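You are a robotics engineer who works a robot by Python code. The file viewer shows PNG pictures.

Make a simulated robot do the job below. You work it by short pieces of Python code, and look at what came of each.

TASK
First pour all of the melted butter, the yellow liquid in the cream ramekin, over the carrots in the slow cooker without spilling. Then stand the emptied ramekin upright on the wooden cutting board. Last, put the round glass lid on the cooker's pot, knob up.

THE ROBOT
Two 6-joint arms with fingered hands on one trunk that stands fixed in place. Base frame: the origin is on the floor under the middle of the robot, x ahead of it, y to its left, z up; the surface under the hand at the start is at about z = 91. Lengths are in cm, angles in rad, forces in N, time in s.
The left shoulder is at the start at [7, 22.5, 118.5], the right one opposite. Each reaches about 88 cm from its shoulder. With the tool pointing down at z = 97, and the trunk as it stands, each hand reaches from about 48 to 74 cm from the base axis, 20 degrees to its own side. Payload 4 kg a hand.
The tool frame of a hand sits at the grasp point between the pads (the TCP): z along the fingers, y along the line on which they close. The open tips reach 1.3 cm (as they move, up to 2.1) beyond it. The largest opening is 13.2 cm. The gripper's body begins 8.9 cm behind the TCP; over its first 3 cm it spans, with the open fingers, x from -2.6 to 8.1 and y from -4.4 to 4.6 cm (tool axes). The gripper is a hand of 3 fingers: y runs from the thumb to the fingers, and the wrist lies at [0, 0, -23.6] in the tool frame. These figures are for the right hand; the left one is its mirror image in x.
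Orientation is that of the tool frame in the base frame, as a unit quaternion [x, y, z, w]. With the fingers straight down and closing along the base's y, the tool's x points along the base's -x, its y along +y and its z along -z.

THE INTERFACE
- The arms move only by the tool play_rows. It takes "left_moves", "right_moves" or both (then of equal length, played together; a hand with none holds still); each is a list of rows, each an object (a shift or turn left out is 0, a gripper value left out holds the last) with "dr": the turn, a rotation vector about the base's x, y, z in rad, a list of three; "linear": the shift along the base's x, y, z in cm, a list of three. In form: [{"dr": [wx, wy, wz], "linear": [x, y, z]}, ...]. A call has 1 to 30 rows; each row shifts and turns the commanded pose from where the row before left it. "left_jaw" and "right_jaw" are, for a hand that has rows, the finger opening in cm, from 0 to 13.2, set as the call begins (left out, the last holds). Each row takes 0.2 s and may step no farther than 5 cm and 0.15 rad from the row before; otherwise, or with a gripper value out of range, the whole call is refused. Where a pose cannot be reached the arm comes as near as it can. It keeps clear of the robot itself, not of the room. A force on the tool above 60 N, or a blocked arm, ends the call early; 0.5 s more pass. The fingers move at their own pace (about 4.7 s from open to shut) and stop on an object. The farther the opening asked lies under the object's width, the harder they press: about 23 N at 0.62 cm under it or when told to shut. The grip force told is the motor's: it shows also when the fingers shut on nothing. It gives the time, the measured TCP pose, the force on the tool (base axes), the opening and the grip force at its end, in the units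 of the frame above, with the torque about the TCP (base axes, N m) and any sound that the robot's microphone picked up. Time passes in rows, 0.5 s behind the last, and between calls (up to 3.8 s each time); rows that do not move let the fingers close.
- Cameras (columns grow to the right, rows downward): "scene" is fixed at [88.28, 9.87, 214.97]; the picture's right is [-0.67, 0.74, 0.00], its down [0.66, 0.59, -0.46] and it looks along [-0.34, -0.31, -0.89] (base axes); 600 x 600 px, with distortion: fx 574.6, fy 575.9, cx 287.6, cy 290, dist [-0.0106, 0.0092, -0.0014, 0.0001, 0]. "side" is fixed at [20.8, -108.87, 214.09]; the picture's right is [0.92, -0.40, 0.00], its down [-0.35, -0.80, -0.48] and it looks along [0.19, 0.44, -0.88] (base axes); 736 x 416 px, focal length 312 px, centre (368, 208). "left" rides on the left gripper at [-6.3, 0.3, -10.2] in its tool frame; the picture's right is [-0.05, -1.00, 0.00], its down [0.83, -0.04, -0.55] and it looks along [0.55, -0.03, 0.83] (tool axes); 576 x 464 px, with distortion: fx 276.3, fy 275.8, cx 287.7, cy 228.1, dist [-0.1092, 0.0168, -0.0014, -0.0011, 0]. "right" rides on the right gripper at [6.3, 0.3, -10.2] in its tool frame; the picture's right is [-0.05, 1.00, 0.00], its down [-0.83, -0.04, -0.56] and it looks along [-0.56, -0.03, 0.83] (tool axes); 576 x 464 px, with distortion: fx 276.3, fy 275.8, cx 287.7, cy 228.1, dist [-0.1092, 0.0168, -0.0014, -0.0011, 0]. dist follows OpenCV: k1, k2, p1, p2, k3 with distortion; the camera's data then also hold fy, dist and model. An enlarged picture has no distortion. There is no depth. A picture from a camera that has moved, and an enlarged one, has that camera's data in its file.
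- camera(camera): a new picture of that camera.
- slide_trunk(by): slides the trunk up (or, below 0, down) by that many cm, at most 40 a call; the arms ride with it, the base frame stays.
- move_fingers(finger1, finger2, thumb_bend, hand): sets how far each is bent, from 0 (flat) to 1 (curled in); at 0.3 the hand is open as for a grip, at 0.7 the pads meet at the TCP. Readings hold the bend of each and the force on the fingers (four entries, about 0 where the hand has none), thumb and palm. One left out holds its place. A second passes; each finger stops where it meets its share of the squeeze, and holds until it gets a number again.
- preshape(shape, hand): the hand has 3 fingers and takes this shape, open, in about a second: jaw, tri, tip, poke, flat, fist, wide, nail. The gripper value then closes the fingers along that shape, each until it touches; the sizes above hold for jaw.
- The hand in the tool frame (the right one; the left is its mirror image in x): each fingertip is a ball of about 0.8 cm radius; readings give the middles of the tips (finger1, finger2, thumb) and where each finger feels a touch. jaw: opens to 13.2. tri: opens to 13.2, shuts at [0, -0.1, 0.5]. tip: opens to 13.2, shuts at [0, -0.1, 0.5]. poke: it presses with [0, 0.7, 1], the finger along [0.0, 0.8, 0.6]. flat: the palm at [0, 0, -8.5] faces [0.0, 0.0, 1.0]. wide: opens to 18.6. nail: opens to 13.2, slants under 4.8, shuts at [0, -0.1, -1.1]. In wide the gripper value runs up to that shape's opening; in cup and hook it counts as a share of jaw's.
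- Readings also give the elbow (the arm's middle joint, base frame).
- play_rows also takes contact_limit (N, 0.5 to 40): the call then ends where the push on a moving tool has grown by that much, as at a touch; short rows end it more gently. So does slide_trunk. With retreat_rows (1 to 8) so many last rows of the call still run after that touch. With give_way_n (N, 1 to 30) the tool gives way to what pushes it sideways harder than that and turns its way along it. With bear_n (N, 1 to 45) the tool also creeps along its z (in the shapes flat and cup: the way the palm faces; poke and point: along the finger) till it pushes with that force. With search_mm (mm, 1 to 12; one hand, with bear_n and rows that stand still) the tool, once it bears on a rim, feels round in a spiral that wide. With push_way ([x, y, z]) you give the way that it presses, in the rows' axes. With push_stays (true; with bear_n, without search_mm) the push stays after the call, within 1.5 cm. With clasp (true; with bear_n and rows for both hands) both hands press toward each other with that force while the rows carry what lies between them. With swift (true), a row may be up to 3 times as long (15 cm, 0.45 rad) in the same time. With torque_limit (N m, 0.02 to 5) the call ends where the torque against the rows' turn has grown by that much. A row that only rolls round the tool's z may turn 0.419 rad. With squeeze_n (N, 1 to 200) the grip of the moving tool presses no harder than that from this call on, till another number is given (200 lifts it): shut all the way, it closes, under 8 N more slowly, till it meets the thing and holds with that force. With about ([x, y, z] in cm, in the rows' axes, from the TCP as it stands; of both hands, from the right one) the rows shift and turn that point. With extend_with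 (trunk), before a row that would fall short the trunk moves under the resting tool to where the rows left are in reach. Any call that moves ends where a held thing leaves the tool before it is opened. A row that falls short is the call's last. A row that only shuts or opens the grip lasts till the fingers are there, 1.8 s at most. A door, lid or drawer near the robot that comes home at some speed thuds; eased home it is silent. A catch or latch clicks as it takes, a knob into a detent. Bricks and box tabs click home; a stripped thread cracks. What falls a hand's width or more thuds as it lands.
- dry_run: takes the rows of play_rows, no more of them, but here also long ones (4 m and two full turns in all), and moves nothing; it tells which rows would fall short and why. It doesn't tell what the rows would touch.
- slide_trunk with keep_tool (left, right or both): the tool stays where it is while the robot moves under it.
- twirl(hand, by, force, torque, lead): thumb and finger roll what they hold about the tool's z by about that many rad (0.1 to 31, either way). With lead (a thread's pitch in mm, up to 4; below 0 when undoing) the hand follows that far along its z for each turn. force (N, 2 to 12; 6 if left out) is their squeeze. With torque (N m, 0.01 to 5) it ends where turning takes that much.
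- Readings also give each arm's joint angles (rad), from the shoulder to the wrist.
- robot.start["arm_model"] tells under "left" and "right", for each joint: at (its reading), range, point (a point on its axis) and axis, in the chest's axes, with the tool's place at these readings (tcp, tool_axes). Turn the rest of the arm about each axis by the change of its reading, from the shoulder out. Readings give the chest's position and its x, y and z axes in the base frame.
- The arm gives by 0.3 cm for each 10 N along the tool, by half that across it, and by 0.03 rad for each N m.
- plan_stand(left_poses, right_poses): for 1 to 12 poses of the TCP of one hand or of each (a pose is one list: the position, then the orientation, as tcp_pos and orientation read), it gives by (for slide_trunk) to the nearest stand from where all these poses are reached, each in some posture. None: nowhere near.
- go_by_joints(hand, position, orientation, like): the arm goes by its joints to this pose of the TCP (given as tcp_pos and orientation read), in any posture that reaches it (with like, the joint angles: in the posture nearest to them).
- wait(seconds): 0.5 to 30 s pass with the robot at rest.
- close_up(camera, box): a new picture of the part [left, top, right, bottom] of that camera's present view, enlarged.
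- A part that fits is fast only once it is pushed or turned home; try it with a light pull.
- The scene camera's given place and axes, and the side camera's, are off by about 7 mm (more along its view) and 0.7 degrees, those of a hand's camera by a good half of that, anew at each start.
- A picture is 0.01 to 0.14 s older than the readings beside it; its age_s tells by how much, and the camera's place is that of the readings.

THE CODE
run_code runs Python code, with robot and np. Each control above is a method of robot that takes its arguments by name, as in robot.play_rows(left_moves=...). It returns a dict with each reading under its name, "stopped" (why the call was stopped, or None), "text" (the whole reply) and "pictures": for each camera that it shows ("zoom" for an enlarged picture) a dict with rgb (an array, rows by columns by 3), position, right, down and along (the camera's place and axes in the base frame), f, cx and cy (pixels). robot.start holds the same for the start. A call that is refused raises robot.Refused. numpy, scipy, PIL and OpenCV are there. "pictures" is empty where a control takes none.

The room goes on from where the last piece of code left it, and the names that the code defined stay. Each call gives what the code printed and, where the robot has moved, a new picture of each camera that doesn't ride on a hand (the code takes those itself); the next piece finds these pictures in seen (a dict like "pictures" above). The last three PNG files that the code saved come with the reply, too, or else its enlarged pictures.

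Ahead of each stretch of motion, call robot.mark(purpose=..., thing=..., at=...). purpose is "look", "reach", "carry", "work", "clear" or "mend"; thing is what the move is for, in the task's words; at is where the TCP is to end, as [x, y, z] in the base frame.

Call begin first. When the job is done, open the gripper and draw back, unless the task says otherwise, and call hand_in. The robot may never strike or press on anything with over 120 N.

Request:
begin()

```text
The code runs in /workdir/runs/start0.
t: 0.0
left_tcp_pos: [54.69, 22.49, 125.53]
left_orientation: [0.001, 1.0, 0.0, -0.001]
left_contact_force: [-0.7, 0.4, 1.0]
left_wrist_torque: [0.02, -0.02, -0.03]
left_finger_gap: 13.19
left_grip_force: 0.0
left_shape: jaw
left_bend: [0.3, 0.3, 0.3]
left_finger forces: [0.0, 0.1, 0.1, 0.0, 0.0, 0.0]
left_fingertips: [[-1.15, 7.4, 0.52], [1.26, 7.41, 0.54], [0.01, -7.51, 0.43]]
left_joint angles: [2.817, 0.0, 0.0, 1.271, 0.0, -1.527, 1.571]
left_elbow: [20.1, 22.55, 148.3]
right_tcp_pos: [43.86, -45.43, 134.6]
right_orientation: [-0.003, 1.0, -0.002, -0.029]
right_contact_force: [0.4, 1.1, 0.2]
right_wrist_torque: [0.0, -0.01, 0.01]
right_finger_gap: 13.2
right_grip_force: 0.0
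right_shape: jaw
right_bend: [0.3, 0.3, 0.3]
right_finger forces: [0.0, 0.0, 0.1, 0.1, 0.0, 0.1]
right_fingertips: [[1.2, 7.4, 0.49], [-1.26, 7.36, 0.5], [-0.03, -7.47, 0.35]]
right_joint angles: [3.0, 0.469, 0.0, 1.052, -0.504, -1.925, -1.819]
right_elbow: [13.89, -36.73, 146.59]
trunk travel left (down, up): [-71.8, 12.2]
chest position: [2.18, -0.02, 118.42]
chest axes: [[0.9998, 0.0003, -0.019], [-0.0003, 1.0, 0.0], [0.019, 0.0, 0.9998]]
at 0 s; pictures: scene, side
```

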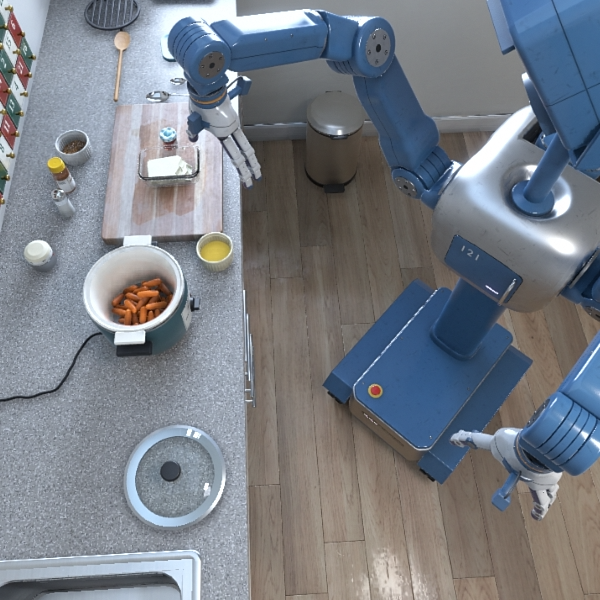

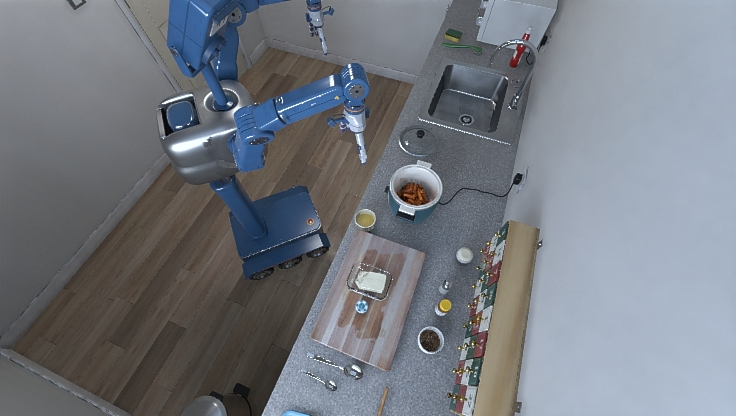

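```python
import json
from PIL import Image
print(robot.start.keys())
for k,v in robot.start['pictures'].items():
    print(k,{a:b for a,b in v.items() if a!='rgb'})
print(robot.start['arm_model'])
z1=robot.close_up(camera='scene',box=[70,200,250,380])
z2=robot.close_up(camera='side',box=[340,140,460,260])
z3=robot.close_up(camera='scene',box=[110,410,240,540])
print({a:b for a,b in z1['pictures']['zoom'].items() if a!='rgb'}, z1['pictures']['zoom']['rgb'].shape)
```

```text
dict_keys(['stopped', 'text', 't', 'left_tcp_pos', 'left_orientation', 'left_contact_force', 'left_wrist_torque', 'left_finger_gap', 'left_grip_force', 'left_shape', 'left_bend', 'left_finger forces', 'left_fingertips', 'left_joint angles', 'left_elbow', 'right_tcp_pos', 'right_orientation', 'right_contact_force', 'right_wrist_torque', 'right_finger_gap', 'right_grip_force', 'right_shape', 'right_bend', 'right_finger forces', 'right_fingertips', 'right_joint angles', 'right_elbow', 'trunk travel left (down, up)', 'chest position', 'chest axes', 'pictures', 'arm_model'])
scene {'position': array([ 88.28,   9.87, 214.97]), 'right': array([-0.6686,  0.7436,  0.    ]), 'down': array([ 0.66  ,  0.5933, -0.4609]), 'along': array([-0.3427, -0.3081, -0.8875]), 'f': 574.6, 'cx': 287.6, 'cy': 290.0, 'fy': 575.9, 'dist': array([-0.0106,  0.0092, -0.0014,  0.0001,  0.    ]), 'model': 'radial', 'age_s': 0.114}
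right {'position': array([ 38.02, -45.11, 145.08]), 'right': array([ 0.0456,  0.9989, -0.0047]), 'down': array([ 0.8602, -0.0368,  0.5087]), 'along': array([ 0.508 , -0.0273, -0.861 ]), 'f': 276.3, 'cx': 287.7, 'cy': 228.1, 'fy': 275.8, 'dist': array([-0.1092,  0.0168, -0.0014, -0.0011,  0.    ]), 'model': 'radial', 'age_s': 0.024}
left {'position': array([ 60.97,  22.86, 135.83]), 'right': array([ 5.210e-02, -9.986e-01, -1.000e-04]), 'down': array([-0.8296, -0.0433,  0.5567]), 'along': array([-0.5559, -0.029 , -0.8307]), 'f': 276.3, 'cx': 287.7, 'cy': 228.1, 'fy': 275.8, 'dist': array([-0.1092,  0.0168, -0.0014, -0.0011,  0.    ]), 'model': 'radial', 'age_s': 0.037}
side {'position': array([  20.8 , -108.87,  214.09]), 'right': array([ 0.9155, -0.4024,  0.    ]), 'down': array([-0.3527, -0.8024, -0.4814]), 'along': array([ 0.1937,  0.4407, -0.8765]), 'f': 312.1, 'cx': 368.0, 'cy': 208.0, 'age_s': 0.101}
{'left': {'at': [2.81679, 0.0, 0.0, 1.27112, 0.0, -1.52804, 1.5708], 'range': [[-1.15192, 2.96706], [-0.40143, 2.56563], [0.0, 0.0], [0.03491, 2.51327], [-2.86234, 2.86234], [-2.00713, 2.00713], [-3.00197, 3.00197]], 'point': [[4.74, 15.5, 0.13], [4.74, 22.5, 0.13], [7.66, 22.5, 9.36], [17.32, 22.5, 29.99], [27.49, 22.5, 32.93], [49.08, 22.5, 32.8], [49.28, 22.5, 27.3]], 'axis': [[0.0, -1.0, 0.0], [-0.9536, 0.0, 0.3011], [0.0, 0.0, 0.0], [0.0, 1.0, -0.0001], [-1.0, 0.0, 0.0061], [0.0, -1.0, 0.0], [-0.0366, 0.0, 0.9993]], 'slides': [False, False, False, False, False, False, False], 'tcp': [49.94, 22.5, 9.18], 'tool_axes': [[-0.9993, 0.0, -0.0366], [0.0, 1.0, 0.0], [0.0366, 0.0, -0.9993]]}, 'right': {'at': [3.00092, 0.47037, 0.0, 1.05261, -0.50492, -1.9258, -1.81881], 'range': [[-1.15192, 2.96706], [-0.40143, 2.56563], [0.0, 0.0], [0.03491, 2.51327], [-2.86234, 2.86234], [-2.00713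, 2.00713], [-3.00197, 3.00197]], 'point': [[4.74, -15.5, 0.14], [4.74, -22.5, 0.14], [5.79, -26.88, 8.7], [11.21, -37.12, 28.31], [19.32, -40.58, 34.18], [39.09, -45.42, 41.36], [39.0, -45.44, 35.86]], 'axis': [[0.0, -1.0, 0.0], [0.9926, 0.0, -0.1214], [0.0, 0.0, 0.0], [0.055, 0.8914, 0.4498], [0.9159, -0.2245, 0.3328], [-0.2405, -0.9706, 0.0072], [-0.0169, -0.0033, -0.9999]], 'slides': [False, False, False, False, False, False, False], 'tcp': [38.69, -45.5, 17.73], 'tool_axes': [[-0.9998, -0.005, 0.017], [-0.0051, 1.0, -0.0032], [-0.0169, -0.0033, -0.9999]]}}
{'position': array([ 88.28,   9.87, 214.97]), 'right': array([-0.6686,  0.7436,  0.    ]), 'down': array([ 0.66  ,  0.5933, -0.4609]), 'along': array([-0.3427, -0.3081, -0.8875]), 'f': 1911.1, 'cx': 725.0, 'cy': 299.3, 'age_s': 0.114} (600, 600, 3)
at 0 s; pictures: 002_zoom.png, 003_zoom.png, 004_zoom.png
```

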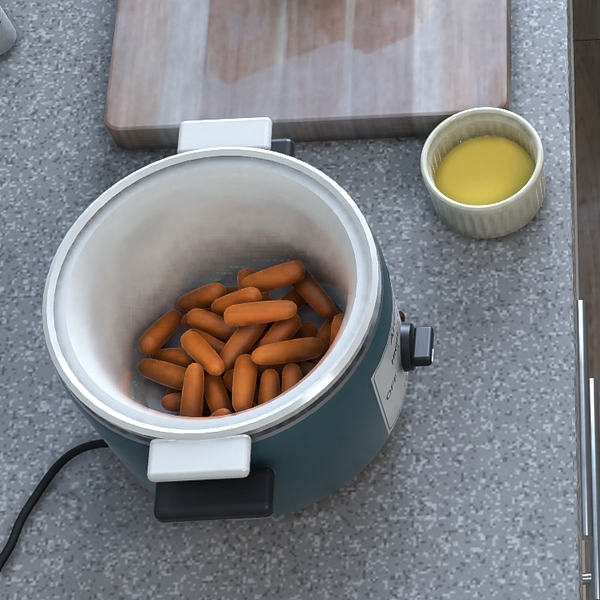

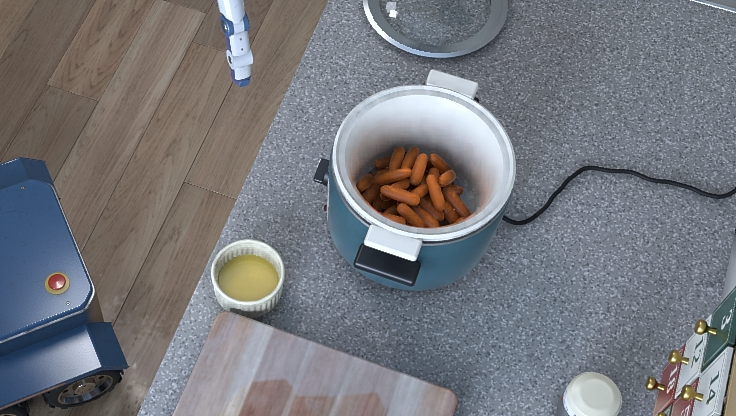

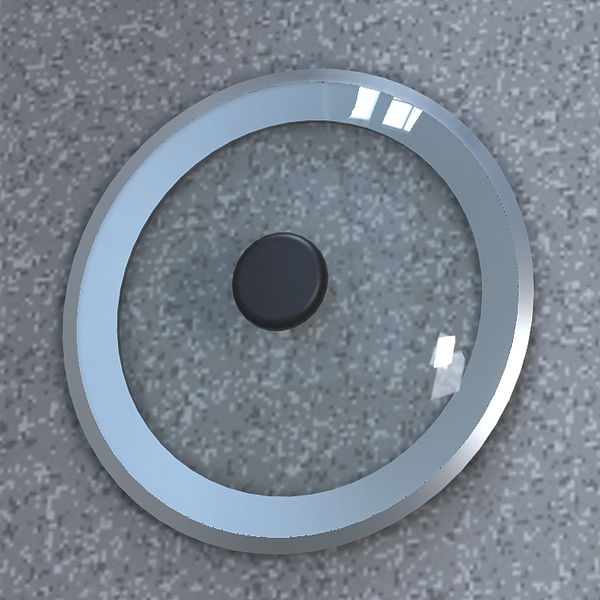

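```python
import cv2
def save(p,name):
    Image.fromarray(np.asarray(p['rgb'] if isinstance(p,dict) else p).astype(np.uint8)).save(name)
pr=robot.camera(camera='right')['pictures']['right']; save(pr,'r0.png')
pl=robot.camera(camera='left')['pictures']['left']; save(pl,'l0.png')
z4=robot.close_up(camera='scene',box=[90,90,260,260]); save(z4['pictures']['zoom'],'board.png')
```

```text
at 0 s; pictures: r0.png, l0.png, board.png
```

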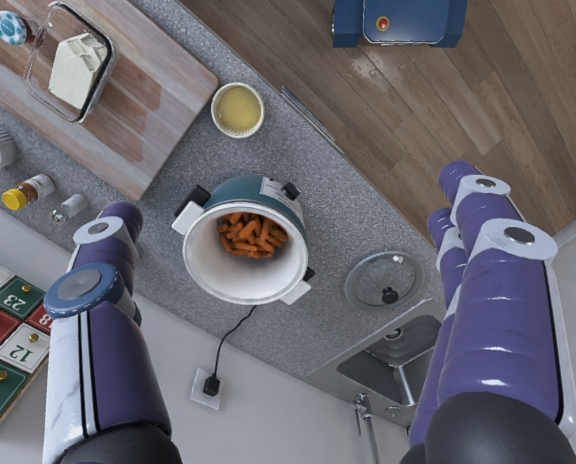

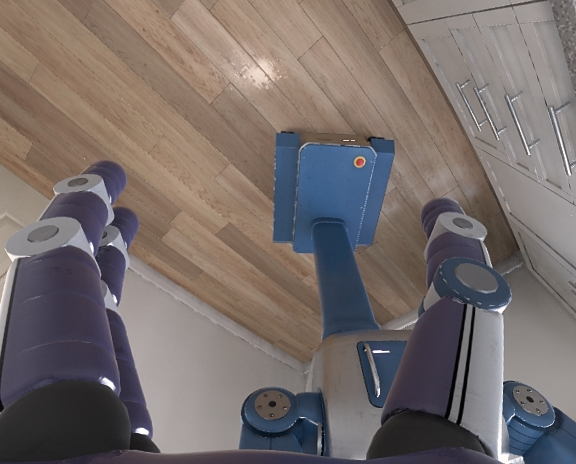

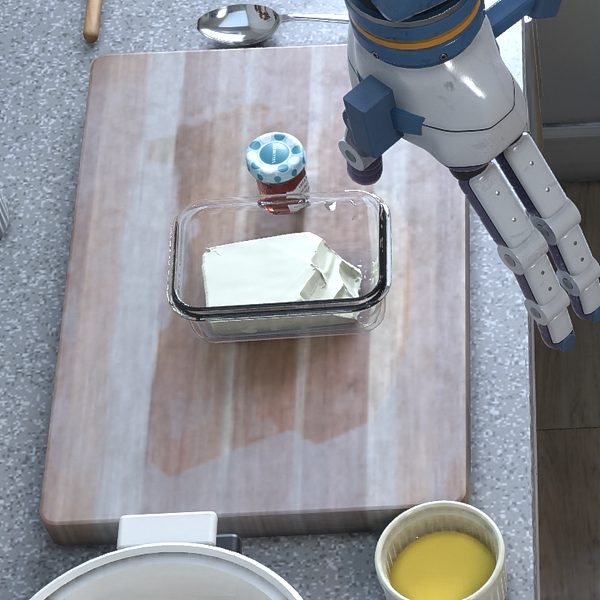

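```python
from scipy.spatial.transform import Rotation as Rot
from scipy.optimize import least_squares
def ray(p,uv):
    uv=np.atleast_2d(np.array(uv,float))
    fy=p.get('fy',p['f'])
    if 'dist' in p and p['dist'] is not None:
        K=np.array([[p['f'],0,p['cx']],[0,fy,p['cy']],[0,0,1]])
        n=cv2.undistortPoints(uv.reshape(-1,1,2),K,np.array(p['dist'],float)).reshape(-1,2)
    else:
        n=np.c_[(uv[:,0]-p['cx'])/p['f'],(uv[:,1]-p['cy'])/fy]
    d=n[:,:1]*np.array(p['right'])+n[:,1:]*np.array(p['down'])+np.array(p['along'])
    return np.array(p['position'],float), d/np.linalg.norm(d,axis=1,keepdims=True)
def onz(p,uv,z):
    o,d=ray(p,uv); r=o+d*((z-o[2])/d[:,2:3]); return r[0] if len(r)==1 else r
def proj(p,X):
    X=np.atleast_2d(np.array(X,float))-np.array(p['position'])
    c=np.c_[X@np.array(p['right']),X@np.array(p['down']),X@np.array(p['along'])]
    fy=p.get('fy',p['f'])
    K=np.array([[p['f'],0,p['cx']],[0,fy,p['cy']],[0,0,1]])
    d=np.array(p['dist'],float) if p.get('dist') is not None else np.zeros(5)
    return cv2.projectPoints(c,np.zeros(3),np.zeros(3),K,d)[0].reshape(-1,2)
def tri(obs):
    A=np.zeros((3,3));b=np.zeros(3);L=[]
    for p,uv in obs:
        o,d=ray(p,uv);d=d[0];M=np.eye(3)-np.outer(d,d);A+=M;b+=M@o;L.append((o,M))
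    X=np.linalg.solve(A,b)
    return X,[round(float(np.linalg.norm(M@(X-o))),2) for o,M in L]
def zoom(cam,box,name=None):
    p=robot.close_up(camera=cam,box=list(box))['pictures']['zoom']
    if name: save(p,name)
    return p
S=robot.start['pictures']['scene'];D=robot.start['pictures']['side']
Z1=z1['pictures']['zoom'];Z2=z2['pictures']['zoom'];Z3=z3['pictures']['zoom'];Z4=z4['pictures']['zoom']
print('ram rim',tri([(Z1,(482,158)),(Z2,(248,272)),(pr,(237,110))]))
print('pot rim',tri([(Z1,(212,292)),(Z2,(423,163)),(pr,(245,254))]))
print('knob',tri([(Z3,(278,281)),(D,(421,132)),(pr,(390,296))]))
RS=zoom('scene',[185,222,245,282],'rs.png')
RD=zoom('side',[335,203,395,237],'rd.png')
RR=zoom('right',[195,75,282,145],'rr.png')
```

```text
ram rim (array([ 44.24495054, -53.60607212,  94.37755943]), [0.72, 0.63, 0.92])
pot rim (array([ 67.14683771, -53.62149936, 104.9713673 ]), [0.55, 0.67, 0.75])
knob (array([ 88.27739965, -21.51207292,  96.02008743]), [0.29, 0.75, 0.71])
at 0 s; pictures: rs.png, rd.png, rr.png
```

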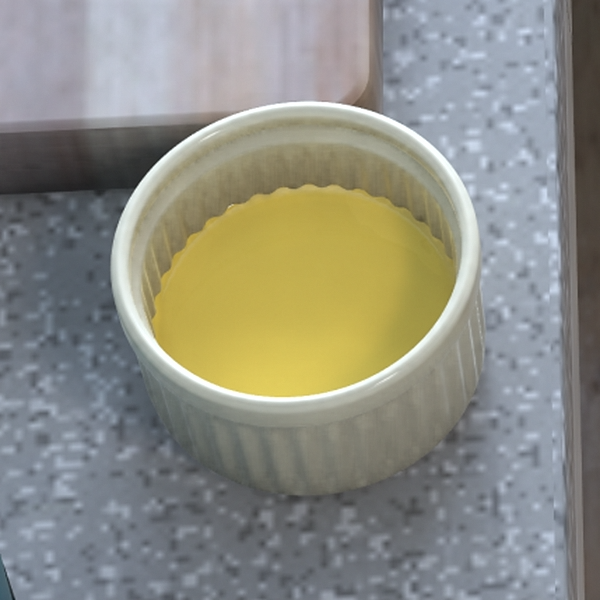

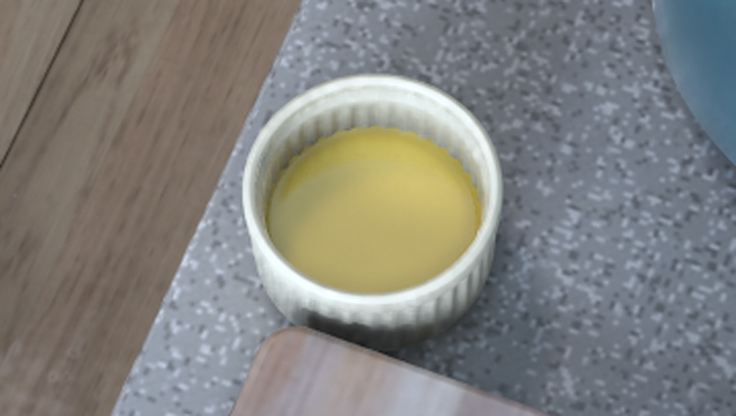

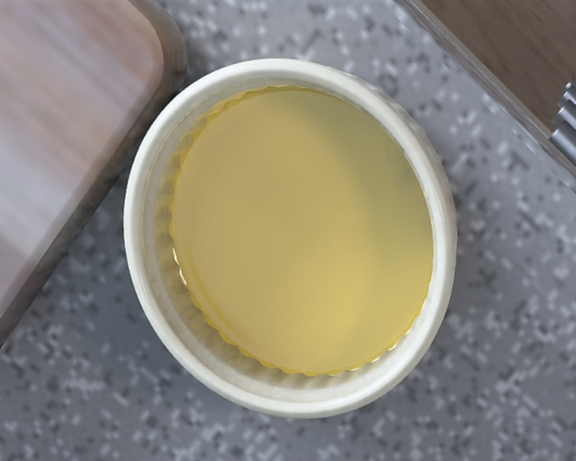

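```python
AM=robot.start['arm_model']['right']
def fk_chest(q):
    R=np.eye(3);t=np.zeros(3);pts=[]
    for i in range(7):
        a=np.array(AM['axis'][i]);p=np.array(AM['point'][i])
        pts.append(R@p+t)
        if np.linalg.norm(a)<.5: continue
        Ri=Rot.from_rotvec(a/np.linalg.norm(a)*(q[i]-AM['at'][i])).as_matrix()
        t=R@(p-Ri@p)+t;R=R@Ri
    return R@np.array(AM['tcp'])+t, R@np.array(AM['tool_axes']).T, np.array(pts)
CP=np.array(robot.start['chest position']);CA=np.array(robot.start['chest axes']).T
def fk(q,dz=0):
    p,R,pts=fk_chest(q);c=CP+[0,0,dz]
    return CA@p+c,CA@R,pts@CA.T+c
q0=np.array(robot.start['right_joint angles'])
p,R,pts=fk(q0);print(p,Rot.from_matrix(R).as_quat());print(pts)
for e in [0.035,0.1,0.2,0.3,0.5,1.0]:
    q=q0.copy();q[3]=e;_,_,pts=fk(q);print(e,np.linalg.norm(pts[5]-pts[1]))
KS=zoom('scene',[150,451,190,491],'ks.png')
KD=zoom('side',[385,120,455,160],'kd.png')
KR=zoom('right',[335,242,435,322],'kr.png')
```

```text
[ 41.25977952 -45.47141919 135.42524361] [-0.00288794  0.99983771 -0.00197285 -0.01767247]
[[  6.926362   -15.518578   118.469912  ]
 [  6.928462   -22.518578   118.469912  ]
 [  8.15090303 -26.88644122 127.01306335]
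 [ 13.9653906  -37.09723125 146.52469429]
 [ 22.18820526 -40.54748541 152.24116113]
 [ 42.09428837 -45.37366307 159.04336275]
 [ 41.90315439 -45.39779417 153.54607204]]
0.035 64.08672773357802
0.1 64.21142430459591
0.2 64.2708235219899
0.3 64.16958730351502
0.5 63.486622276867486
1.0 59.034644151512886
at 0 s; pictures: ks.png, kd.png, kr.png
```

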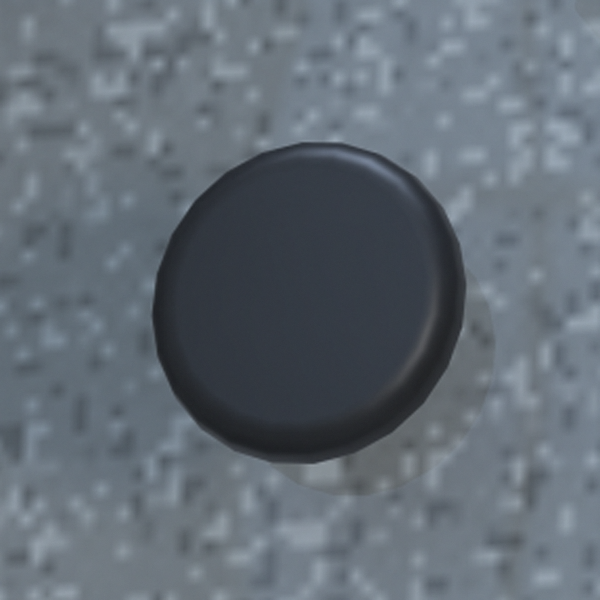

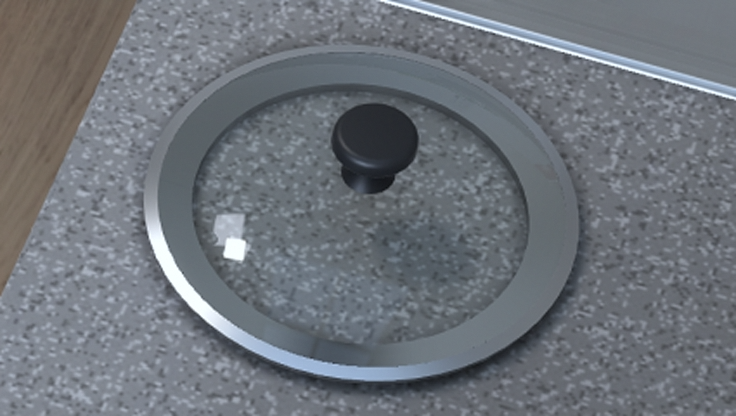

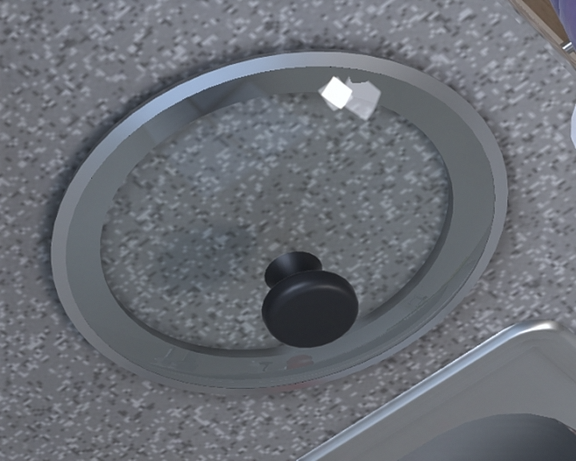

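```python
# chest correction from both TCPs
def resid(x):
    Rc=Rot.from_rotvec(x[:3]).as_matrix();r=[]
    for h in ['left','right']:
        m=robot.start['arm_model'][h]
        p=Rc@(CA@np.array(m['tcp'])+CP)+x[3:]
        R=Rc@CA@np.array(m['tool_axes']).T
        r+=list(p-np.array(robot.start[h+'_tcp_pos']))
        r+=list(50*(Rot.from_matrix(R)*Rot.from_quat(robot.start[h+'_orientation']).inv()).as_rotvec())
    return np.r_[r,0.1*x[3:]]
s=least_squares(resid,np.zeros(6));print(s.x,s.fun.round(2));XC=s.x
# texture patches on the counter
def patch(cam,base,c,half=5,res=0.05):
    g=np.arange(-half,half,res);X,Y=np.meshgrid(g,g)
    P=np.c_[X.ravel()+c[0],Y.ravel()+c[1],np.full(X.size,c[2])]
    cor=proj(base,[[c[0]+a*half,c[1]+b*half,c[2]] for a in(-1,1) for b in(-1,1)])
    H,W=base['rgb'].shape[:2]
    box=[cor[:,0].min()-2,cor[:,1].min()-2,cor[:,0].max()+2,cor[:,1].max()+2]
    if box[0]<0 or box[1]<0 or box[2]>W or box[3]>H: return None
    z=zoom(cam,[int(b) for b in box])
    uv=proj(z,P).astype(np.float32)
    return cv2.remap(np.asarray(z['rgb']).astype(np.uint8),uv[:,0].reshape(X.shape),uv[:,1].reshape(X.shape),cv2.INTER_LINEAR),z
base={'scene':S,'side':D,'right':pr}
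cs=[(66,-33),(84,-42),(95,-45),(88,-62),(70,-78),(100,-30)]
PT={}
rows=[]
for c in cs:
    row=[]
    for cam in base:
        r=patch(cam,base[cam],(c[0],c[1],90))
        PT[c,cam]=r
        row.append(r[0] if r else np.zeros((200,200,3),np.uint8))
    rows.append(np.vstack(row))
save(np.hstack(rows),'patches.png')
```

```text
[-0.00069229  0.02087105 -0.00041524 -0.18896854 -0.03352083  0.03062096] [ 0.04  0.04  0.02 -0.03  0.06  0.09 -0.04 -0.04 -0.02  0.01 -0.06 -0.05
 -0.02 -0.    0.  ]
at 0 s; pictures: patches.png
```

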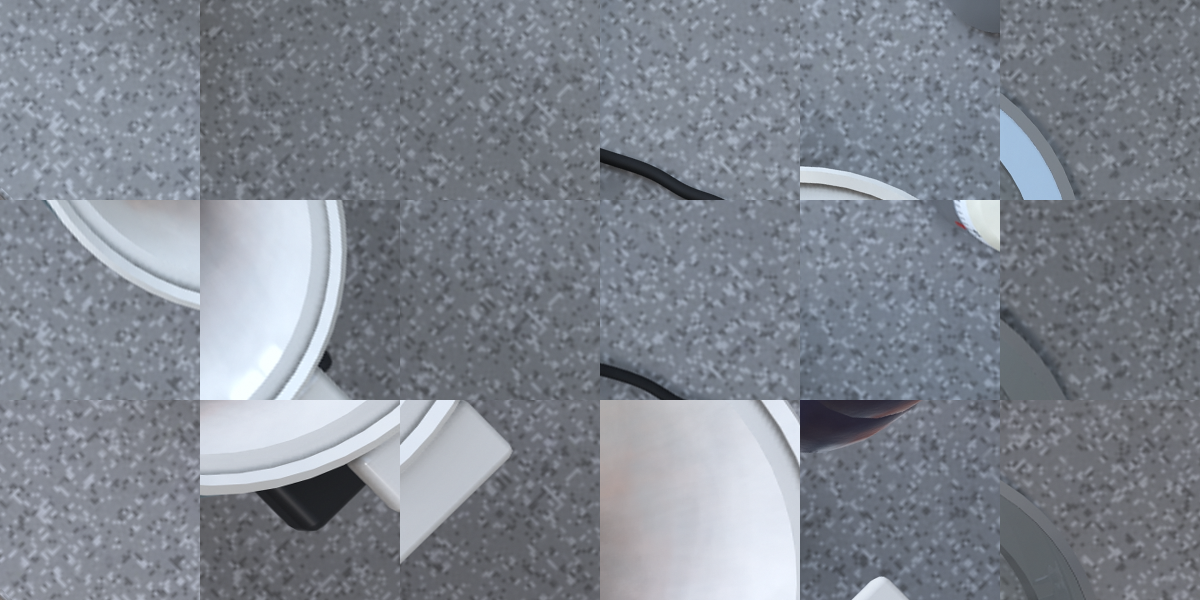

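```python
import time,os,glob
def hp(im,s=6):
    g=cv2.cvtColor(im,cv2.COLOR_RGB2GRAY).astype(np.float32)
    g=cv2.GaussianBlur(g,(0,0),1.2)
    return g-cv2.GaussianBlur(g,(0,0),s)
def match(a,b,t=30):
    A=hp(a);B=hp(b);n=A.shape[0]//2
    T=A[n-t:n+t+1,n-t:n+t+1]
    m=cv2.matchTemplate(B,T,cv2.TM_CCOEFF_NORMED)
    _,v,_,l=cv2.minMaxLoc(m);x,y=l
    if not(0<x<m.shape[1]-1 and 0<y<m.shape[0]-1): return 0,None,0
    sx=0.5*(m[y,x-1]-m[y,x+1])/(m[y,x-1]-2*v+m[y,x+1]);sy=0.5*(m[y-1,x]-m[y+1,x])/(m[y-1,x]-2*v+m[y+1,x])
    m2=m.copy();m2[max(0,y-7):y+8,max(0,x-7):x+8]=0
    return v,np.array([x+sx+t-n,y+sy+t-n]),m2.max()
def ncoord(p,X):
    X=np.array(X,float)-np.array(p['position'])
    return np.array([X@p['right'],X@p['down']])/(X@p['along'])
U=np.array([0.743,0.669]);V=np.array([0.669,-0.743]);E0=np.array([40.5,-49.5])
t0=time.time();OBS=[]
for u in [-55,-35,-15,0,10,20,30,40,60]:
    for v in [4,12,25,38,46]:
        c=np.r_[E0+u*U+v*V,90]
        P={cam:patch(cam,base[cam],c) for cam in base}
        P={k:x for k,x in P.items() if x}
        best={}
        for ref in P:
            o={ref:ncoord(base[ref],c)}
            for cam in P:
                if cam==ref: continue
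                sc,d,s2=match(P[ref][0],P[cam][0])
                if sc>0.7 and s2<0.5: o[cam]=ncoord(base[cam],c+np.r_[d*0.05,0])
            if len(o)>len(best): best=o
        if len(best)>1: OBS.append(('counter',c,best));print(u,v,list(best))
    print(time.time()-t0)
save(np.zeros((10,10,3)),'dummy.png')
```

```text
9.2107515335083
-35 38 ['side', 'scene']
21.408801317214966
-15 4 ['right', 'scene']
-15 38 ['side', 'scene', 'right']
34.70212984085083
0 12 ['side', 'scene']
0 25 ['side', 'right']
0 38 ['scene', 'side']
0 46 ['scene', 'side']
55.42542481422424
10 4 ['scene', 'side', 'right']
10 12 ['side', 'right']
10 46 ['scene', 'side', 'right']
73.49416875839233
20 4 ['scene', 'side', 'right']
20 38 ['scene', 'side']
20 46 ['scene', 'side']
85.1233594417572
30 4 ['scene', 'side', 'right']
30 12 ['scene', 'right']
30 46 ['scene', 'side']
96.20345044136047
40 4 ['scene', 'side', 'right']
40 12 ['scene', 'side', 'right']
40 38 ['scene', 'side', 'right']
40 46 ['side', 'right']
105.71034121513367
60 4 ['side', 'right']
60 12 ['side', 'right']
60 25 ['scene', 'side', 'right']
60 38 ['scene', 'side', 'right']
60 46 ['side', 'right']
115.76366305351257
at 0 s; pictures: dummy.png
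```

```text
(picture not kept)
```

```python
base['left']=pl
t0=time.time()
for c in [(45,0),(45,20),(60,15),(35,-28),(15,-38),(40,40),(50,-15),(20,40)]:
    c=np.r_[c,0.]
    P={cam:patch(cam,base[cam],c,half=10,res=0.1) for cam in base}
    P={k:x for k,x in P.items() if x}
    best={}
    for ref in P:
        o={ref:ncoord(base[ref],c)}
        for cam in P:
            if cam==ref: continue
            sc,d,s2=match(P[ref][0],P[cam][0],t=40)
            if sc>0.6 and s2<sc-0.15: o[cam]=ncoord(base[cam],c+np.r_[d*0.1,0])
        if len(o)>len(best): best=o
    print(c,list(P),list(best))
    if len(best)>1: OBS.append(('floor',c,best))
def tips(r,h):
    return np.array(r[h+'_fingertips'])@Rot.from_quat(r[h+'_orientation']).as_matrix().T+np.array(r[h+'_tcp_pos'])
ims=[];TZ={}
for cam,h in [('scene','right'),('scene','left'),('side','right'),('side','left'),('right','right')]:
    T=tips(robot.start,h);row=[]
    for i in range(3):
        uv=proj(base[cam],T[i])[0];dist=np.linalg.norm(T[i]-base[cam]['position'])
        w=base[cam]['f']*3.5/dist
        box=[max(0,int(uv[0]-w)),max(0,int(uv[1]-w)),int(uv[0]+w),int(uv[1]+w)]
        z=zoom(cam,box);TZ[cam,h,i]=z
        im=np.asarray(z['rgb']).astype(np.uint8).copy()
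        d=(T[i]-z['position'])/dist;a=np.cross(d,[0,0,1]);a/=np.linalg.norm(a);b=np.cross(d,a)
        th=np.linspace(0,2*np.pi,40)
        c=proj(z,T[i]+0.8*(np.outer(np.cos(th),a)+np.outer(np.sin(th),b)))
        cv2.polylines(im,[c.round().astype(np.int32)],True,(255,0,0),2)
        print(cam,h,i,im.shape,proj(z,T[i]).round(1))
        row.append(cv2.resize(im,(300,300)))
    ims.append(np.vstack(row))
save(np.hstack(ims),'tips.png')
```

```text
[45.  0.  0.] ['scene', 'side', 'right', 'left'] ['scene']
[45. 20.  0.] ['scene', 'side', 'right', 'left'] ['scene', 'side', 'right', 'left']
[60. 15.  0.] ['scene', 'side', 'right', 'left'] ['scene', 'side', 'right', 'left']
[ 35. -28.   0.] ['scene', 'side', 'right', 'left'] ['scene']
[ 15. -38.   0.] ['scene', 'side', 'left'] ['scene', 'left']
[40. 40.  0.] ['scene', 'side', 'right', 'left'] ['scene']
[ 50. -15.   0.] ['scene', 'side', 'right', 'left'] ['scene']
[20. 40.  0.] ['scene', 'side', 'left'] ['scene']
scene right 0 (600, 600, 3) [[308.2 310.4]]
scene right 1 (600, 600, 3) [[306.5 313.1]]
scene right 2 (600, 600, 3) [[308.2 312.2]]
scene left 0 (600, 600, 3) [[307.8 306.2]]
scene left 1 (600, 600, 3) [[307.8 311.2]]
scene left 2 (600, 600, 3) [[307.7 307.3]]
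side right 0 (416, 736, 3) [[379.1 223.6]]
side right 1 (416, 736, 3) [[375.7 210.3]]
side right 2 (416, 736, 3) [[379.5 222.3]]
side left 0 (416, 736, 3) [[380.  220.3]]
side left 1 (416, 736, 3) [[381.6 208.8]]
side left 2 (416, 736, 3) [[380.1 214.4]]
right right 0 (461, 576, 3) [[270.4 241.5]]
right right 1 (461, 576, 3) [[275.5 230.7]]
right right 2 (461, 576, 3) [[303.7 231.8]]
at 0 s; pictures: tips.png
```

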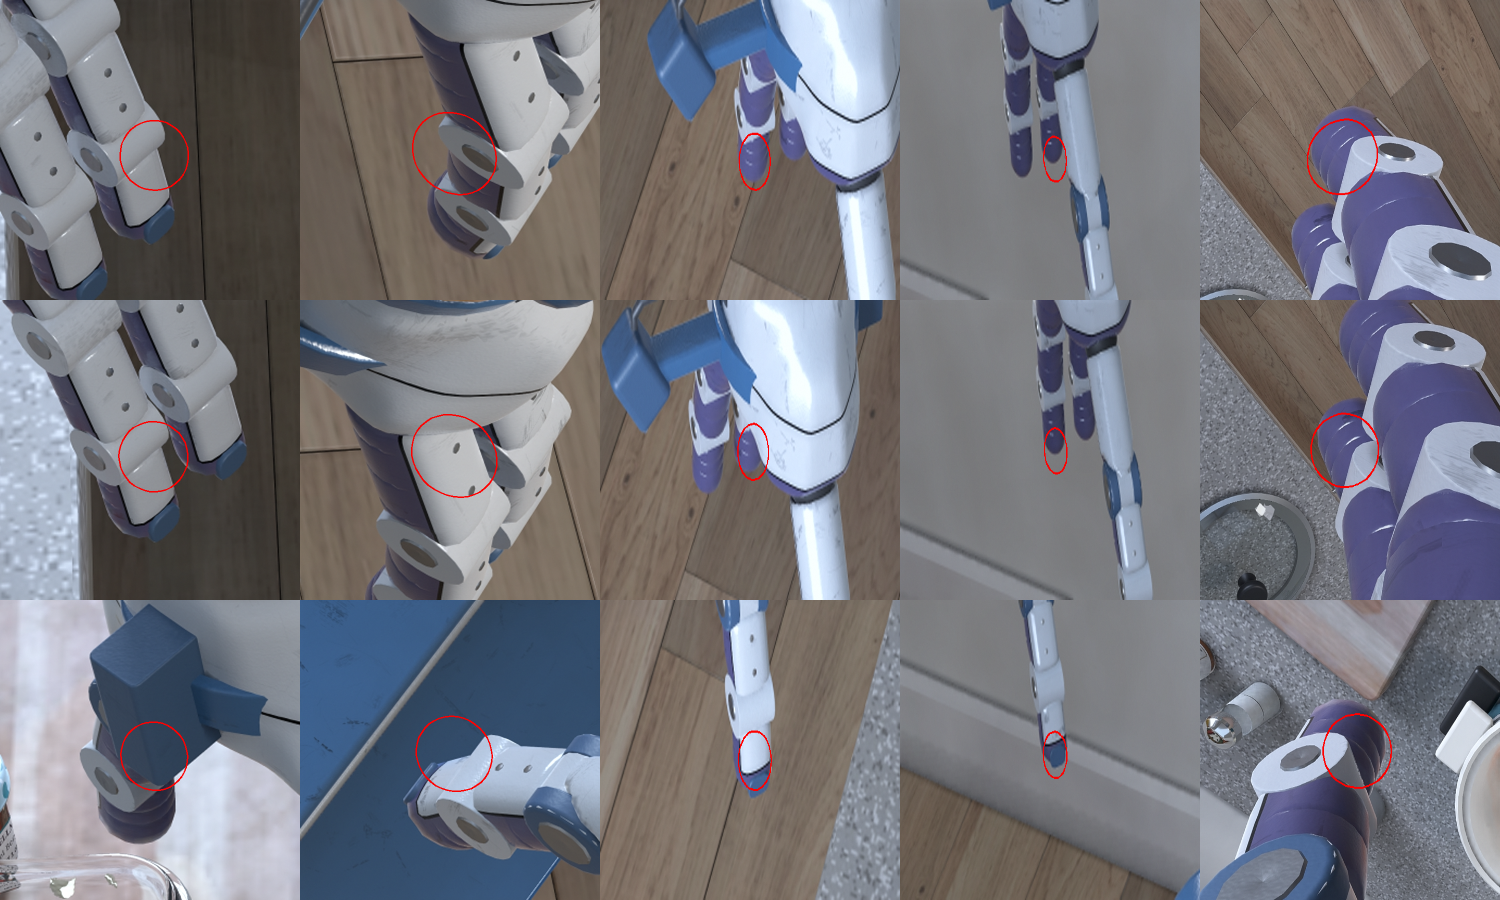

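```python
TP={('scene','right',0):(138,207),('scene','right',1):(140,206),('scene','right',2):(137,207),('scene','left',0):(170,212),('scene','left',2):(145,210),
('side','right',0):(154,155),('side','right',1):(149,148),('side','right',2):(154,162),('side','left',0):(153,141),('side','left',1):(154,133),('side','left',2):(153,143),
('right','right',0):(148,147),('right','right',1):(152,138),('right','right',2):(147,140)}
def zn(z,uv): return np.array([(uv[0]-z['cx'])/z['f'],(uv[1]-z['cy'])/z['f']])
KN=[]
for (cam,h,i),uv in TP.items():
    z=TZ[cam,h,i];H,W=z['rgb'].shape[:2]
    KN.append((cam,tips(robot.start,h)[i],zn(z,(uv[0]*W/300,uv[1]*H/300))))
CAMS=['scene','side','right','left']
def camof(k): return k.split('#')[0]
def corr_with(p,x):
    R=np.c_[p['right'],p['down'],p['along']];u,_,vt=np.linalg.svd(R);R=u@vt
    R2=R@Rot.from_rotvec(x[:3]).as_matrix()
    q=dict(p);q['position']=np.array(p['position'])+R@x[3:];q['right'],q['down'],q['along']=R2.T
    return q
def BA(level=False,verbose=True):
    X0=np.array([o[1] for o in OBS])
    def f(x):
        C={k:corr_with(base[k],x[6*CAMS.index(camof(k)):][:6]) for k in base}
        pl_=x[24:27];X=x[27:].reshape(-1,3);r=[]
        for i,k in enumerate(CAMS):
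            s=1 if i<2 else 0.55
            r+=list(x[6*i:6*i+3]/(0.008*s))+list(x[6*i+3:6*i+6]/(np.array([.5,.5,.9])*s))
        for (kind,_,o),P in zip(OBS,X):
            for k,n in o.items():
                d=np.linalg.norm(P-C[k]['position'])
                r+=list((ncoord(C[k],P)-n)/(0.0004 if '#' not in k else 0.001))
            if kind=='counter': r.append((P[2]-pl_[0]-pl_[1]*(P[0]-60)-pl_[2]*(P[1]+50))/0.02)
        for k,P,n in KN:
            d=np.linalg.norm(P-C[k]['position']);r+=list((ncoord(C[k],P)-n)*d/0.15)
        r+=list(pl_[1:]/(1e-5 if level else 0.05))
        return np.array(r)
    s=least_squares(f,np.r_[np.zeros(24),90,0,0,X0.ravel()],x_scale='jac',loss='soft_l1',f_scale=2)
    if verbose:
        print('cost',s.cost,len(s.fun));print(s.x[:24].reshape(4,6).round(4));print('plane',s.x[24:27])
        cov=np.linalg.inv(s.jac.T@s.jac);print('sd',np.sqrt(np.diag(cov))[24:30])
        print([P.round(2) for o,P in zip(OBS,s.x[27:].reshape(-1,3)) if o[0]!='counter'])
    return s
sA=BA();sB=BA(level=True)
```

```text
cost 104.12604351497568 219
[[ 0.0101 -0.005   0.0035  0.7933 -0.1727  0.5034]
 [-0.0043  0.0011 -0.002   0.0404 -0.374   0.2726]
 [ 0.0047  0.0049  0.0043 -0.0207  0.2548  0.3395]
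 [ 0.0024  0.0028  0.0022  0.0997 -0.0797  0.0418]]
plane [ 9.12596517e+01  3.55041483e-03 -2.01780547e-03]
sd [0.12793423 0.00283071 0.00170839 0.1749981  0.17237981 0.16069789]
[array([43.58, 17.93,  0.23]), array([ 5.851e+01,  1.295e+01, -1.000e-02]), array([ 13.44, -39.98,   0.55])]
cost 105.26996474707825 219
[[ 1.100e-02 -2.100e-03  2.500e-03  5.220e-01 -9.490e-02  5.401e-01]
 [-4.500e-03 -1.500e-03  2.000e-04  2.520e-01 -3.735e-01  3.025e-01]
 [ 7.900e-03  5.600e-03  5.400e-03 -2.710e-02  2.782e-01  3.803e-01]
 [ 4.000e-04  1.500e-03  1.900e-03  6.170e-02 -2.930e-02  1.055e-01]]
plane [ 9.11776453e+01  3.42555898e-08 -5.24806912e-08]
sd [1.17036567e-01 9.99995819e-06 9.99986853e-06 1.17875896e-01
 1.62410470e-01 1.19404065e-01]
[array([43.21, 18.13,  0.21]), array([58.15, 13.14, -0.08]), array([ 13.03, -39.8 ,   0.48])]
at 0 s; pictures: none, as the robot has not moved
```

```python
CX=sB.x[:24].reshape(4,6)
def C(p,cam): return corr_with(p,CX[CAMS.index(cam)])
print(np.round(sB.fun[24:],1))
def fitc(obs,x0):
    def f(x):
        r=[]
        for p,uv in obs:
            P=np.atleast_2d(onz(p,uv,x[2]));r+=list(np.linalg.norm(P[:,:2]-x[:2],axis=1)-x[3])
        return r
    s=least_squares(f,x0);return s.x.round(2),np.abs(s.fun).max().round(2)
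cRS,cRD,cRR=C(RS,'scene'),C(RD,'side'),C(RR,'right')
print('ram outer',fitc([(cRS,[(111,270),(305,101),(482,250),(160,160),(430,143),(285,421),(150,365),(440,357)]),
 (cRD,[(243,195),(372,73),(503,192),(370,307),(280,108),(465,108)]),(cRR,[(124,222),(275,58),(457,250),(305,418),(170,102),(400,112),(175,360),(410,372)])],[44,-53,95,4.5]))
print('liq',fitc([(cRS,[(155,310),(190,240),(250,199),(320,186),(400,208),(445,250)]),(cRD,[(270,210),(300,155),(375,127),(450,157),(481,215)]),(cRR,[(171,225),(205,120),(280,87),(200,312),(310,375),(400,340)])],[44,-53,94,4]))
cZ1,cZ2,cZ3,cZ4=C(Z1,'scene'),C(Z2,'side'),C(Z3,'scene'),C(Z4,'scene')
cKS,cKD,cKR=C(KS,'scene'),C(KD,'side'),C(KR,'right')
print('lid outer',fitc([(cZ3,[(63,335),(320,68),(534,290),(275,554),(140,152),(470,128),(460,472),(125,492)]),(cKD,[(144,200),(350,44),(579,220),(375,379)]),(cKR,[(52,255),(325,51),(508,190),(230,394)])],[88,-21,92,11]))
print('knob cap',fitc([(cKS,[(152,315),(320,142),(466,288),(295,464),(200,195),(420,410)]),(cKD,[(331,141),(375,103),(419,141),(375,178)]),(cKR,[(262,310),(310,270),(358,307),(310,348)])],[88,-21,96,2]))
print('knob top',tri([(cKS,(302,292)),(cKD,(376,134)),(cKR,(311,317))]))
print('knob base',tri([(cKD,(368,173)),(cKR,(293,271))]))
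PR=zoom('right',[160,165,330,315],'pr.png')
PS=zoom('scene',[75,228,205,358],'ps.png')
PD=zoom('side',[360,158,472,224],'pd.png')
```

```text
[ 0.2 -0.1  0.2 -0.3 -0.   0.1 -0.1 -0.3 -0.1 -0.   0.5  0.  -0.1 -0.1
  0.2 -0.3  0.1  0.1 -0.   0.1 -0.1 -0.   0.1 -0.2 -0.  -0.  -0.  -0.1
  0.  -0.   0.   0.   0.2  0.2  0.1  0.1  0.1  0.  -0.2  0.  -0.1  0.
  0.1 -0.1 -0.4  0.  -0.   0.2 -0.  -0.1  0.2  0.2  0.   0.  -0.3  0.1
  0.1 -0.1 -0.3 -0.1 -0.1  0.2 -0.1 -0.1  0.2 -0.2  0.2  0.1 -0.   0.1
 -0.1  0.1  0.  -0.  -0.1 -0.1 -0.1 -0.   0.1 -0.1  0.3 -0.  -0.1  0.1
 -0.  -0.   0.1 -0.1  0.1  0.  -0.1 -0.3 -0.3 -0.1  0.   0.2 -0.2  0.2
 -0.1 -0.3  0.  -0.1  0.3 -0.1  0.1  0.3  0.1 -0.  -0.1 -0.2  0.1 -0.2
  0.  -0.1  0.2 -0.1 -0.1  0.1  0.   0.1 -0.  47.8  0.7  0.7 -1.   0.3
  0.1 -0.1 -0.3 -0.1 -0.1  0.3 -0.1  0.1  0.1 -0.3 -0.  -0.2  0.2 -0.
 -0.2 -0.  -0.1  0.2 -0.1 -0.3  0.1 -0.3 -0.4 -0.1 -0.3  0.  -0.3 -0.2
  0.3  0.2 -0.3 -0.1 -0.1 -0.   0.2 -0.   0.  -0.   0.  -0.  -0.3 -0.5
  0.1  0.1  0.1 -1.3  0.6  1.2 -0.1 -0.7 -0.1  0.6 -0.7 -0.5 -1.1 -0.1
  0.8 -0.4  0.7 -0.  -0.6 -0.2 -0.6 -0.6  0.3  0.   0.6  0.  -0. ]
ram outer (array([ 43.89, -53.67,  95.54,   4.54]), np.float64(0.07))
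liq (array([ 43.91, -53.72,  92.88,   3.8 ]), np.float64(0.09))
lid outer (array([ 87.13, -22.29,  91.95,  10.52]), np.float64(0.1))
knob cap (array([ 87.15, -22.31,  96.68,   2.17]), np.float64(0.24))
knob top (array([ 87.12702173, -22.37161423,  97.12877284]), [0.03, 0.02, 0.05])
knob base (array([ 87.22373362, -22.24064702,  94.21618428]), [0.02, 0.02])
at 0 s; pictures: pr.png, ps.png, pd.png
```

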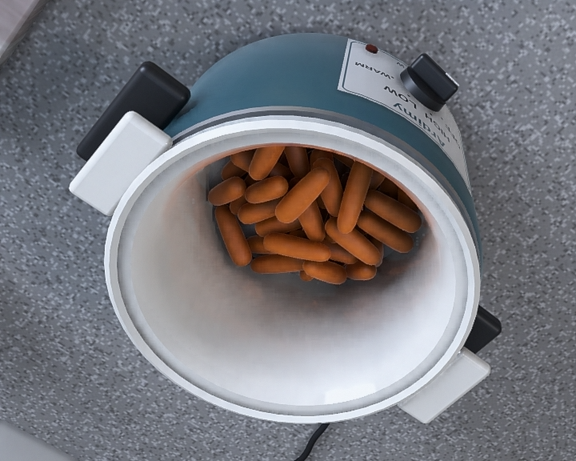

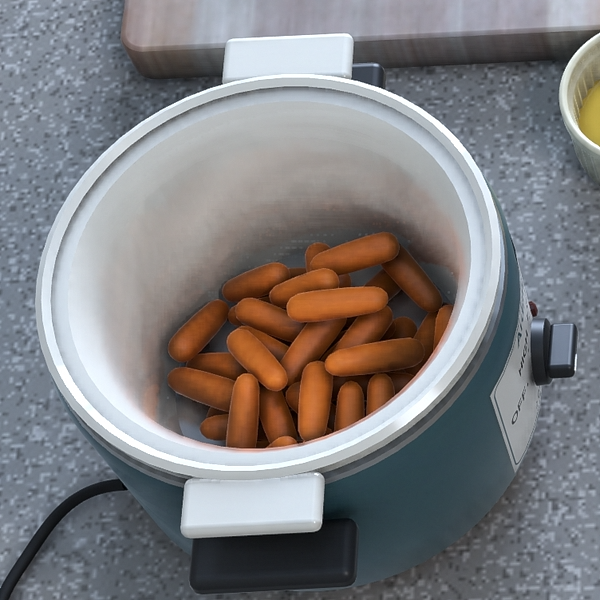

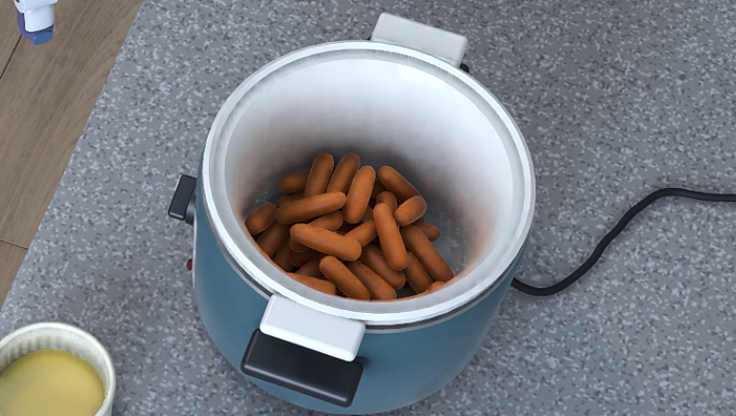

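```python
Xs=sB.x[27:].reshape(-1,3)
OBS=[o for o,P in zip(OBS,Xs) if o[0]!='counter' or abs(P[2]-91.2)<0.3]
sA=BA();sB=BA(level=True);CX=sB.x[:24].reshape(4,6)
cRS,cRD,cRR=C(RS,'scene'),C(RD,'side'),C(RR,'right')
cZ1,cZ2,cZ3,cZ4=C(Z1,'scene'),C(Z2,'side'),C(Z3,'scene'),C(Z4,'scene')
cKS,cKD,cKR=C(KS,'scene'),C(KD,'side'),C(KR,'right')
cPR,cPS,cPD=C(PR,'right'),C(PS,'scene'),C(PD,'side')
cS,cD,cR=C(S,'scene'),C(D,'side'),C(pr,'right')
print('ram outer',fitc([(cRS,[(111,270),(305,101),(482,250),(160,160),(430,143),(285,421),(150,365),(440,357)]),
 (cRD,[(243,195),(372,73),(503,192),(370,307),(280,108),(465,108)]),(cRR,[(124,222),(275,58),(457,250),(305,418),(170,102),(400,112),(175,360),(410,372)])],[44,-53,95,4.5]))
print('pot outer',fitc([(cPR,[(105,262),(295,124),(481,275),(295,423),(160,157),(430,173),(165,372),(430,377)]),(cPS,[(36,295),(295,74),(504,260),(240,472),(120,138),(440,124),(90,412),(430,395)]),(cPD,[(203,175),(358,41),(536,190),(375,321),(250,77),(490,92)])],[67,-53,105,11]))
print('pot lip inner',fitc([(cPR,[(116,262),(295,133),(471,275),(295,416)]),(cPS,[(51,295),(295,88),(491,258),(240,466)])],[67,-53,105,11]))
print('knob top',tri([(cKS,(302,292)),(cKD,(376,134)),(cKR,(311,317))]))
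print('lid outer',fitc([(cZ3,[(63,335),(320,68),(534,290),(275,554),(140,152),(470,128),(460,472),(125,492)]),(cKD,[(144,200),(350,44),(579,220),(375,379)]),(cKR,[(52,255),(325,51),(508,190),(230,394)])],[88,-21,92,11]))
print('carrot',tri([(cPR,(303,196)),(cPS,(337,303)),(cPD,(311,207))]))
print('board c1',tri([(cS,(222,232)),(cD,(358,231)),(cR,(218,79))]))
print('board c2',tri([(cS,(102,237)),(cD,(425,253)),(cR,(137,201))]))
print('board c3',tri([(cS,(116,104)),(cD,(389,371))]))
print('dish',onz(cZ4,[(190,338),(380,330)],93.6))
print('ram bottom',[ (z,np.linalg.norm(onz(cRS,[(305,494),(200,462),(430,450),(484,360)],z)[:,:2]-[43.89,-53.67],axis=1).round(2)) for z in (91.1,91.5)])
# board height by texture
for zb in [93.5]:
    c=np.array([42,-68,zb]);P={cam:patch(cam,base[cam],c,half=10,res=0.05) for cam in ['scene','side','right']}
    g=np.arange(-10,10,0.05);X,Y=np.meshgrid(g,g);ims=[]
    for cam,x in P.items():
        if x is None: print(cam,'none');continue
        z=C(x[1],cam);uv=proj(z,np.c_[X.ravel()+c[0],-Y.ravel()+c[1],np.full(X.size,zb)]).astype(np.float32)
        ims.append(cv2.remap(np.asarray(z['rgb']).astype(np.uint8),uv[:,0].reshape(X.shape),uv[:,1].reshape(X.shape),cv2.INTER_LINEAR))
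    save(np.hstack(ims),'b.png')
```

```text
cost 104.12604351497568 219
[[ 0.0101 -0.005   0.0035  0.7933 -0.1727  0.5034]
 [-0.0043  0.0011 -0.002   0.0404 -0.374   0.2726]
 [ 0.0047  0.0049  0.0043 -0.0207  0.2548  0.3395]
 [ 0.0024  0.0028  0.0022  0.0997 -0.0797  0.0418]]
plane [ 9.12596517e+01  3.55041483e-03 -2.01780547e-03]
sd [0.12793423 0.00283071 0.00170839 0.1749981  0.17237981 0.16069789]
[array([43.58, 17.93,  0.23]), array([ 5.851e+01,  1.295e+01, -1.000e-02]), array([ 13.44, -39.98,   0.55])]
cost 105.26996474707825 219
[[ 1.100e-02 -2.100e-03  2.500e-03  5.220e-01 -9.490e-02  5.401e-01]
 [-4.500e-03 -1.500e-03  2.000e-04  2.520e-01 -3.735e-01  3.025e-01]
 [ 7.900e-03  5.600e-03  5.400e-03 -2.710e-02  2.782e-01  3.803e-01]
 [ 4.000e-04  1.500e-03  1.900e-03  6.170e-02 -2.930e-02  1.055e-01]]
plane [ 9.11776453e+01  3.42555898e-08 -5.24806912e-08]
sd [1.17036567e-01 9.99995819e-06 9.99986853e-06 1.17875896e-01
 1.62410470e-01 1.19404065e-01]
[array([43.21, 18.13,  0.21]), array([58.15, 13.14, -0.08]), array([ 13.03, -39.8 ,   0.48])]
ram outer (array([ 43.89, -53.67,  95.54,   4.54]), np.float64(0.07))
pot outer (array([ 66.36, -53.66, 107.05,  10.58]), np.float64(0.24))
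pot lip inner (array([ 66.45, -53.5 , 107.02,  10.02]), np.float64(0.12))
knob top (array([ 87.12702173, -22.37161423,  97.12877284]), [0.03, 0.02, 0.05])
lid outer (array([ 87.13, -22.29,  91.95,  10.52]), np.float64(0.1))
carrot (array([ 63.85698542, -52.69665086, 102.04274689]), [0.88, 0.7, 0.78])
board c1 (array([ 38.77379365, -56.79986647,  93.50401243]), [0.19, 0.33, 0.13])
board c2 (array([ 59.93057346, -77.26235911,  94.42868482]), [0.23, 0.06, 0.21])
board c3 (array([  28.36983569, -109.53332434,   94.83252521]), [0.0, 0.0])
dish [[ 42.09060414 -82.43926062  93.6       ]
 [ 32.07526797 -72.3498909   93.6       ]]
ram bottom [(91.1, array([4.08, 4.17, 4.11, 4.22])), (91.5, array([4.31, 4.31, 4.31, 4.28]))]
at 0 s; pictures: b.png
```

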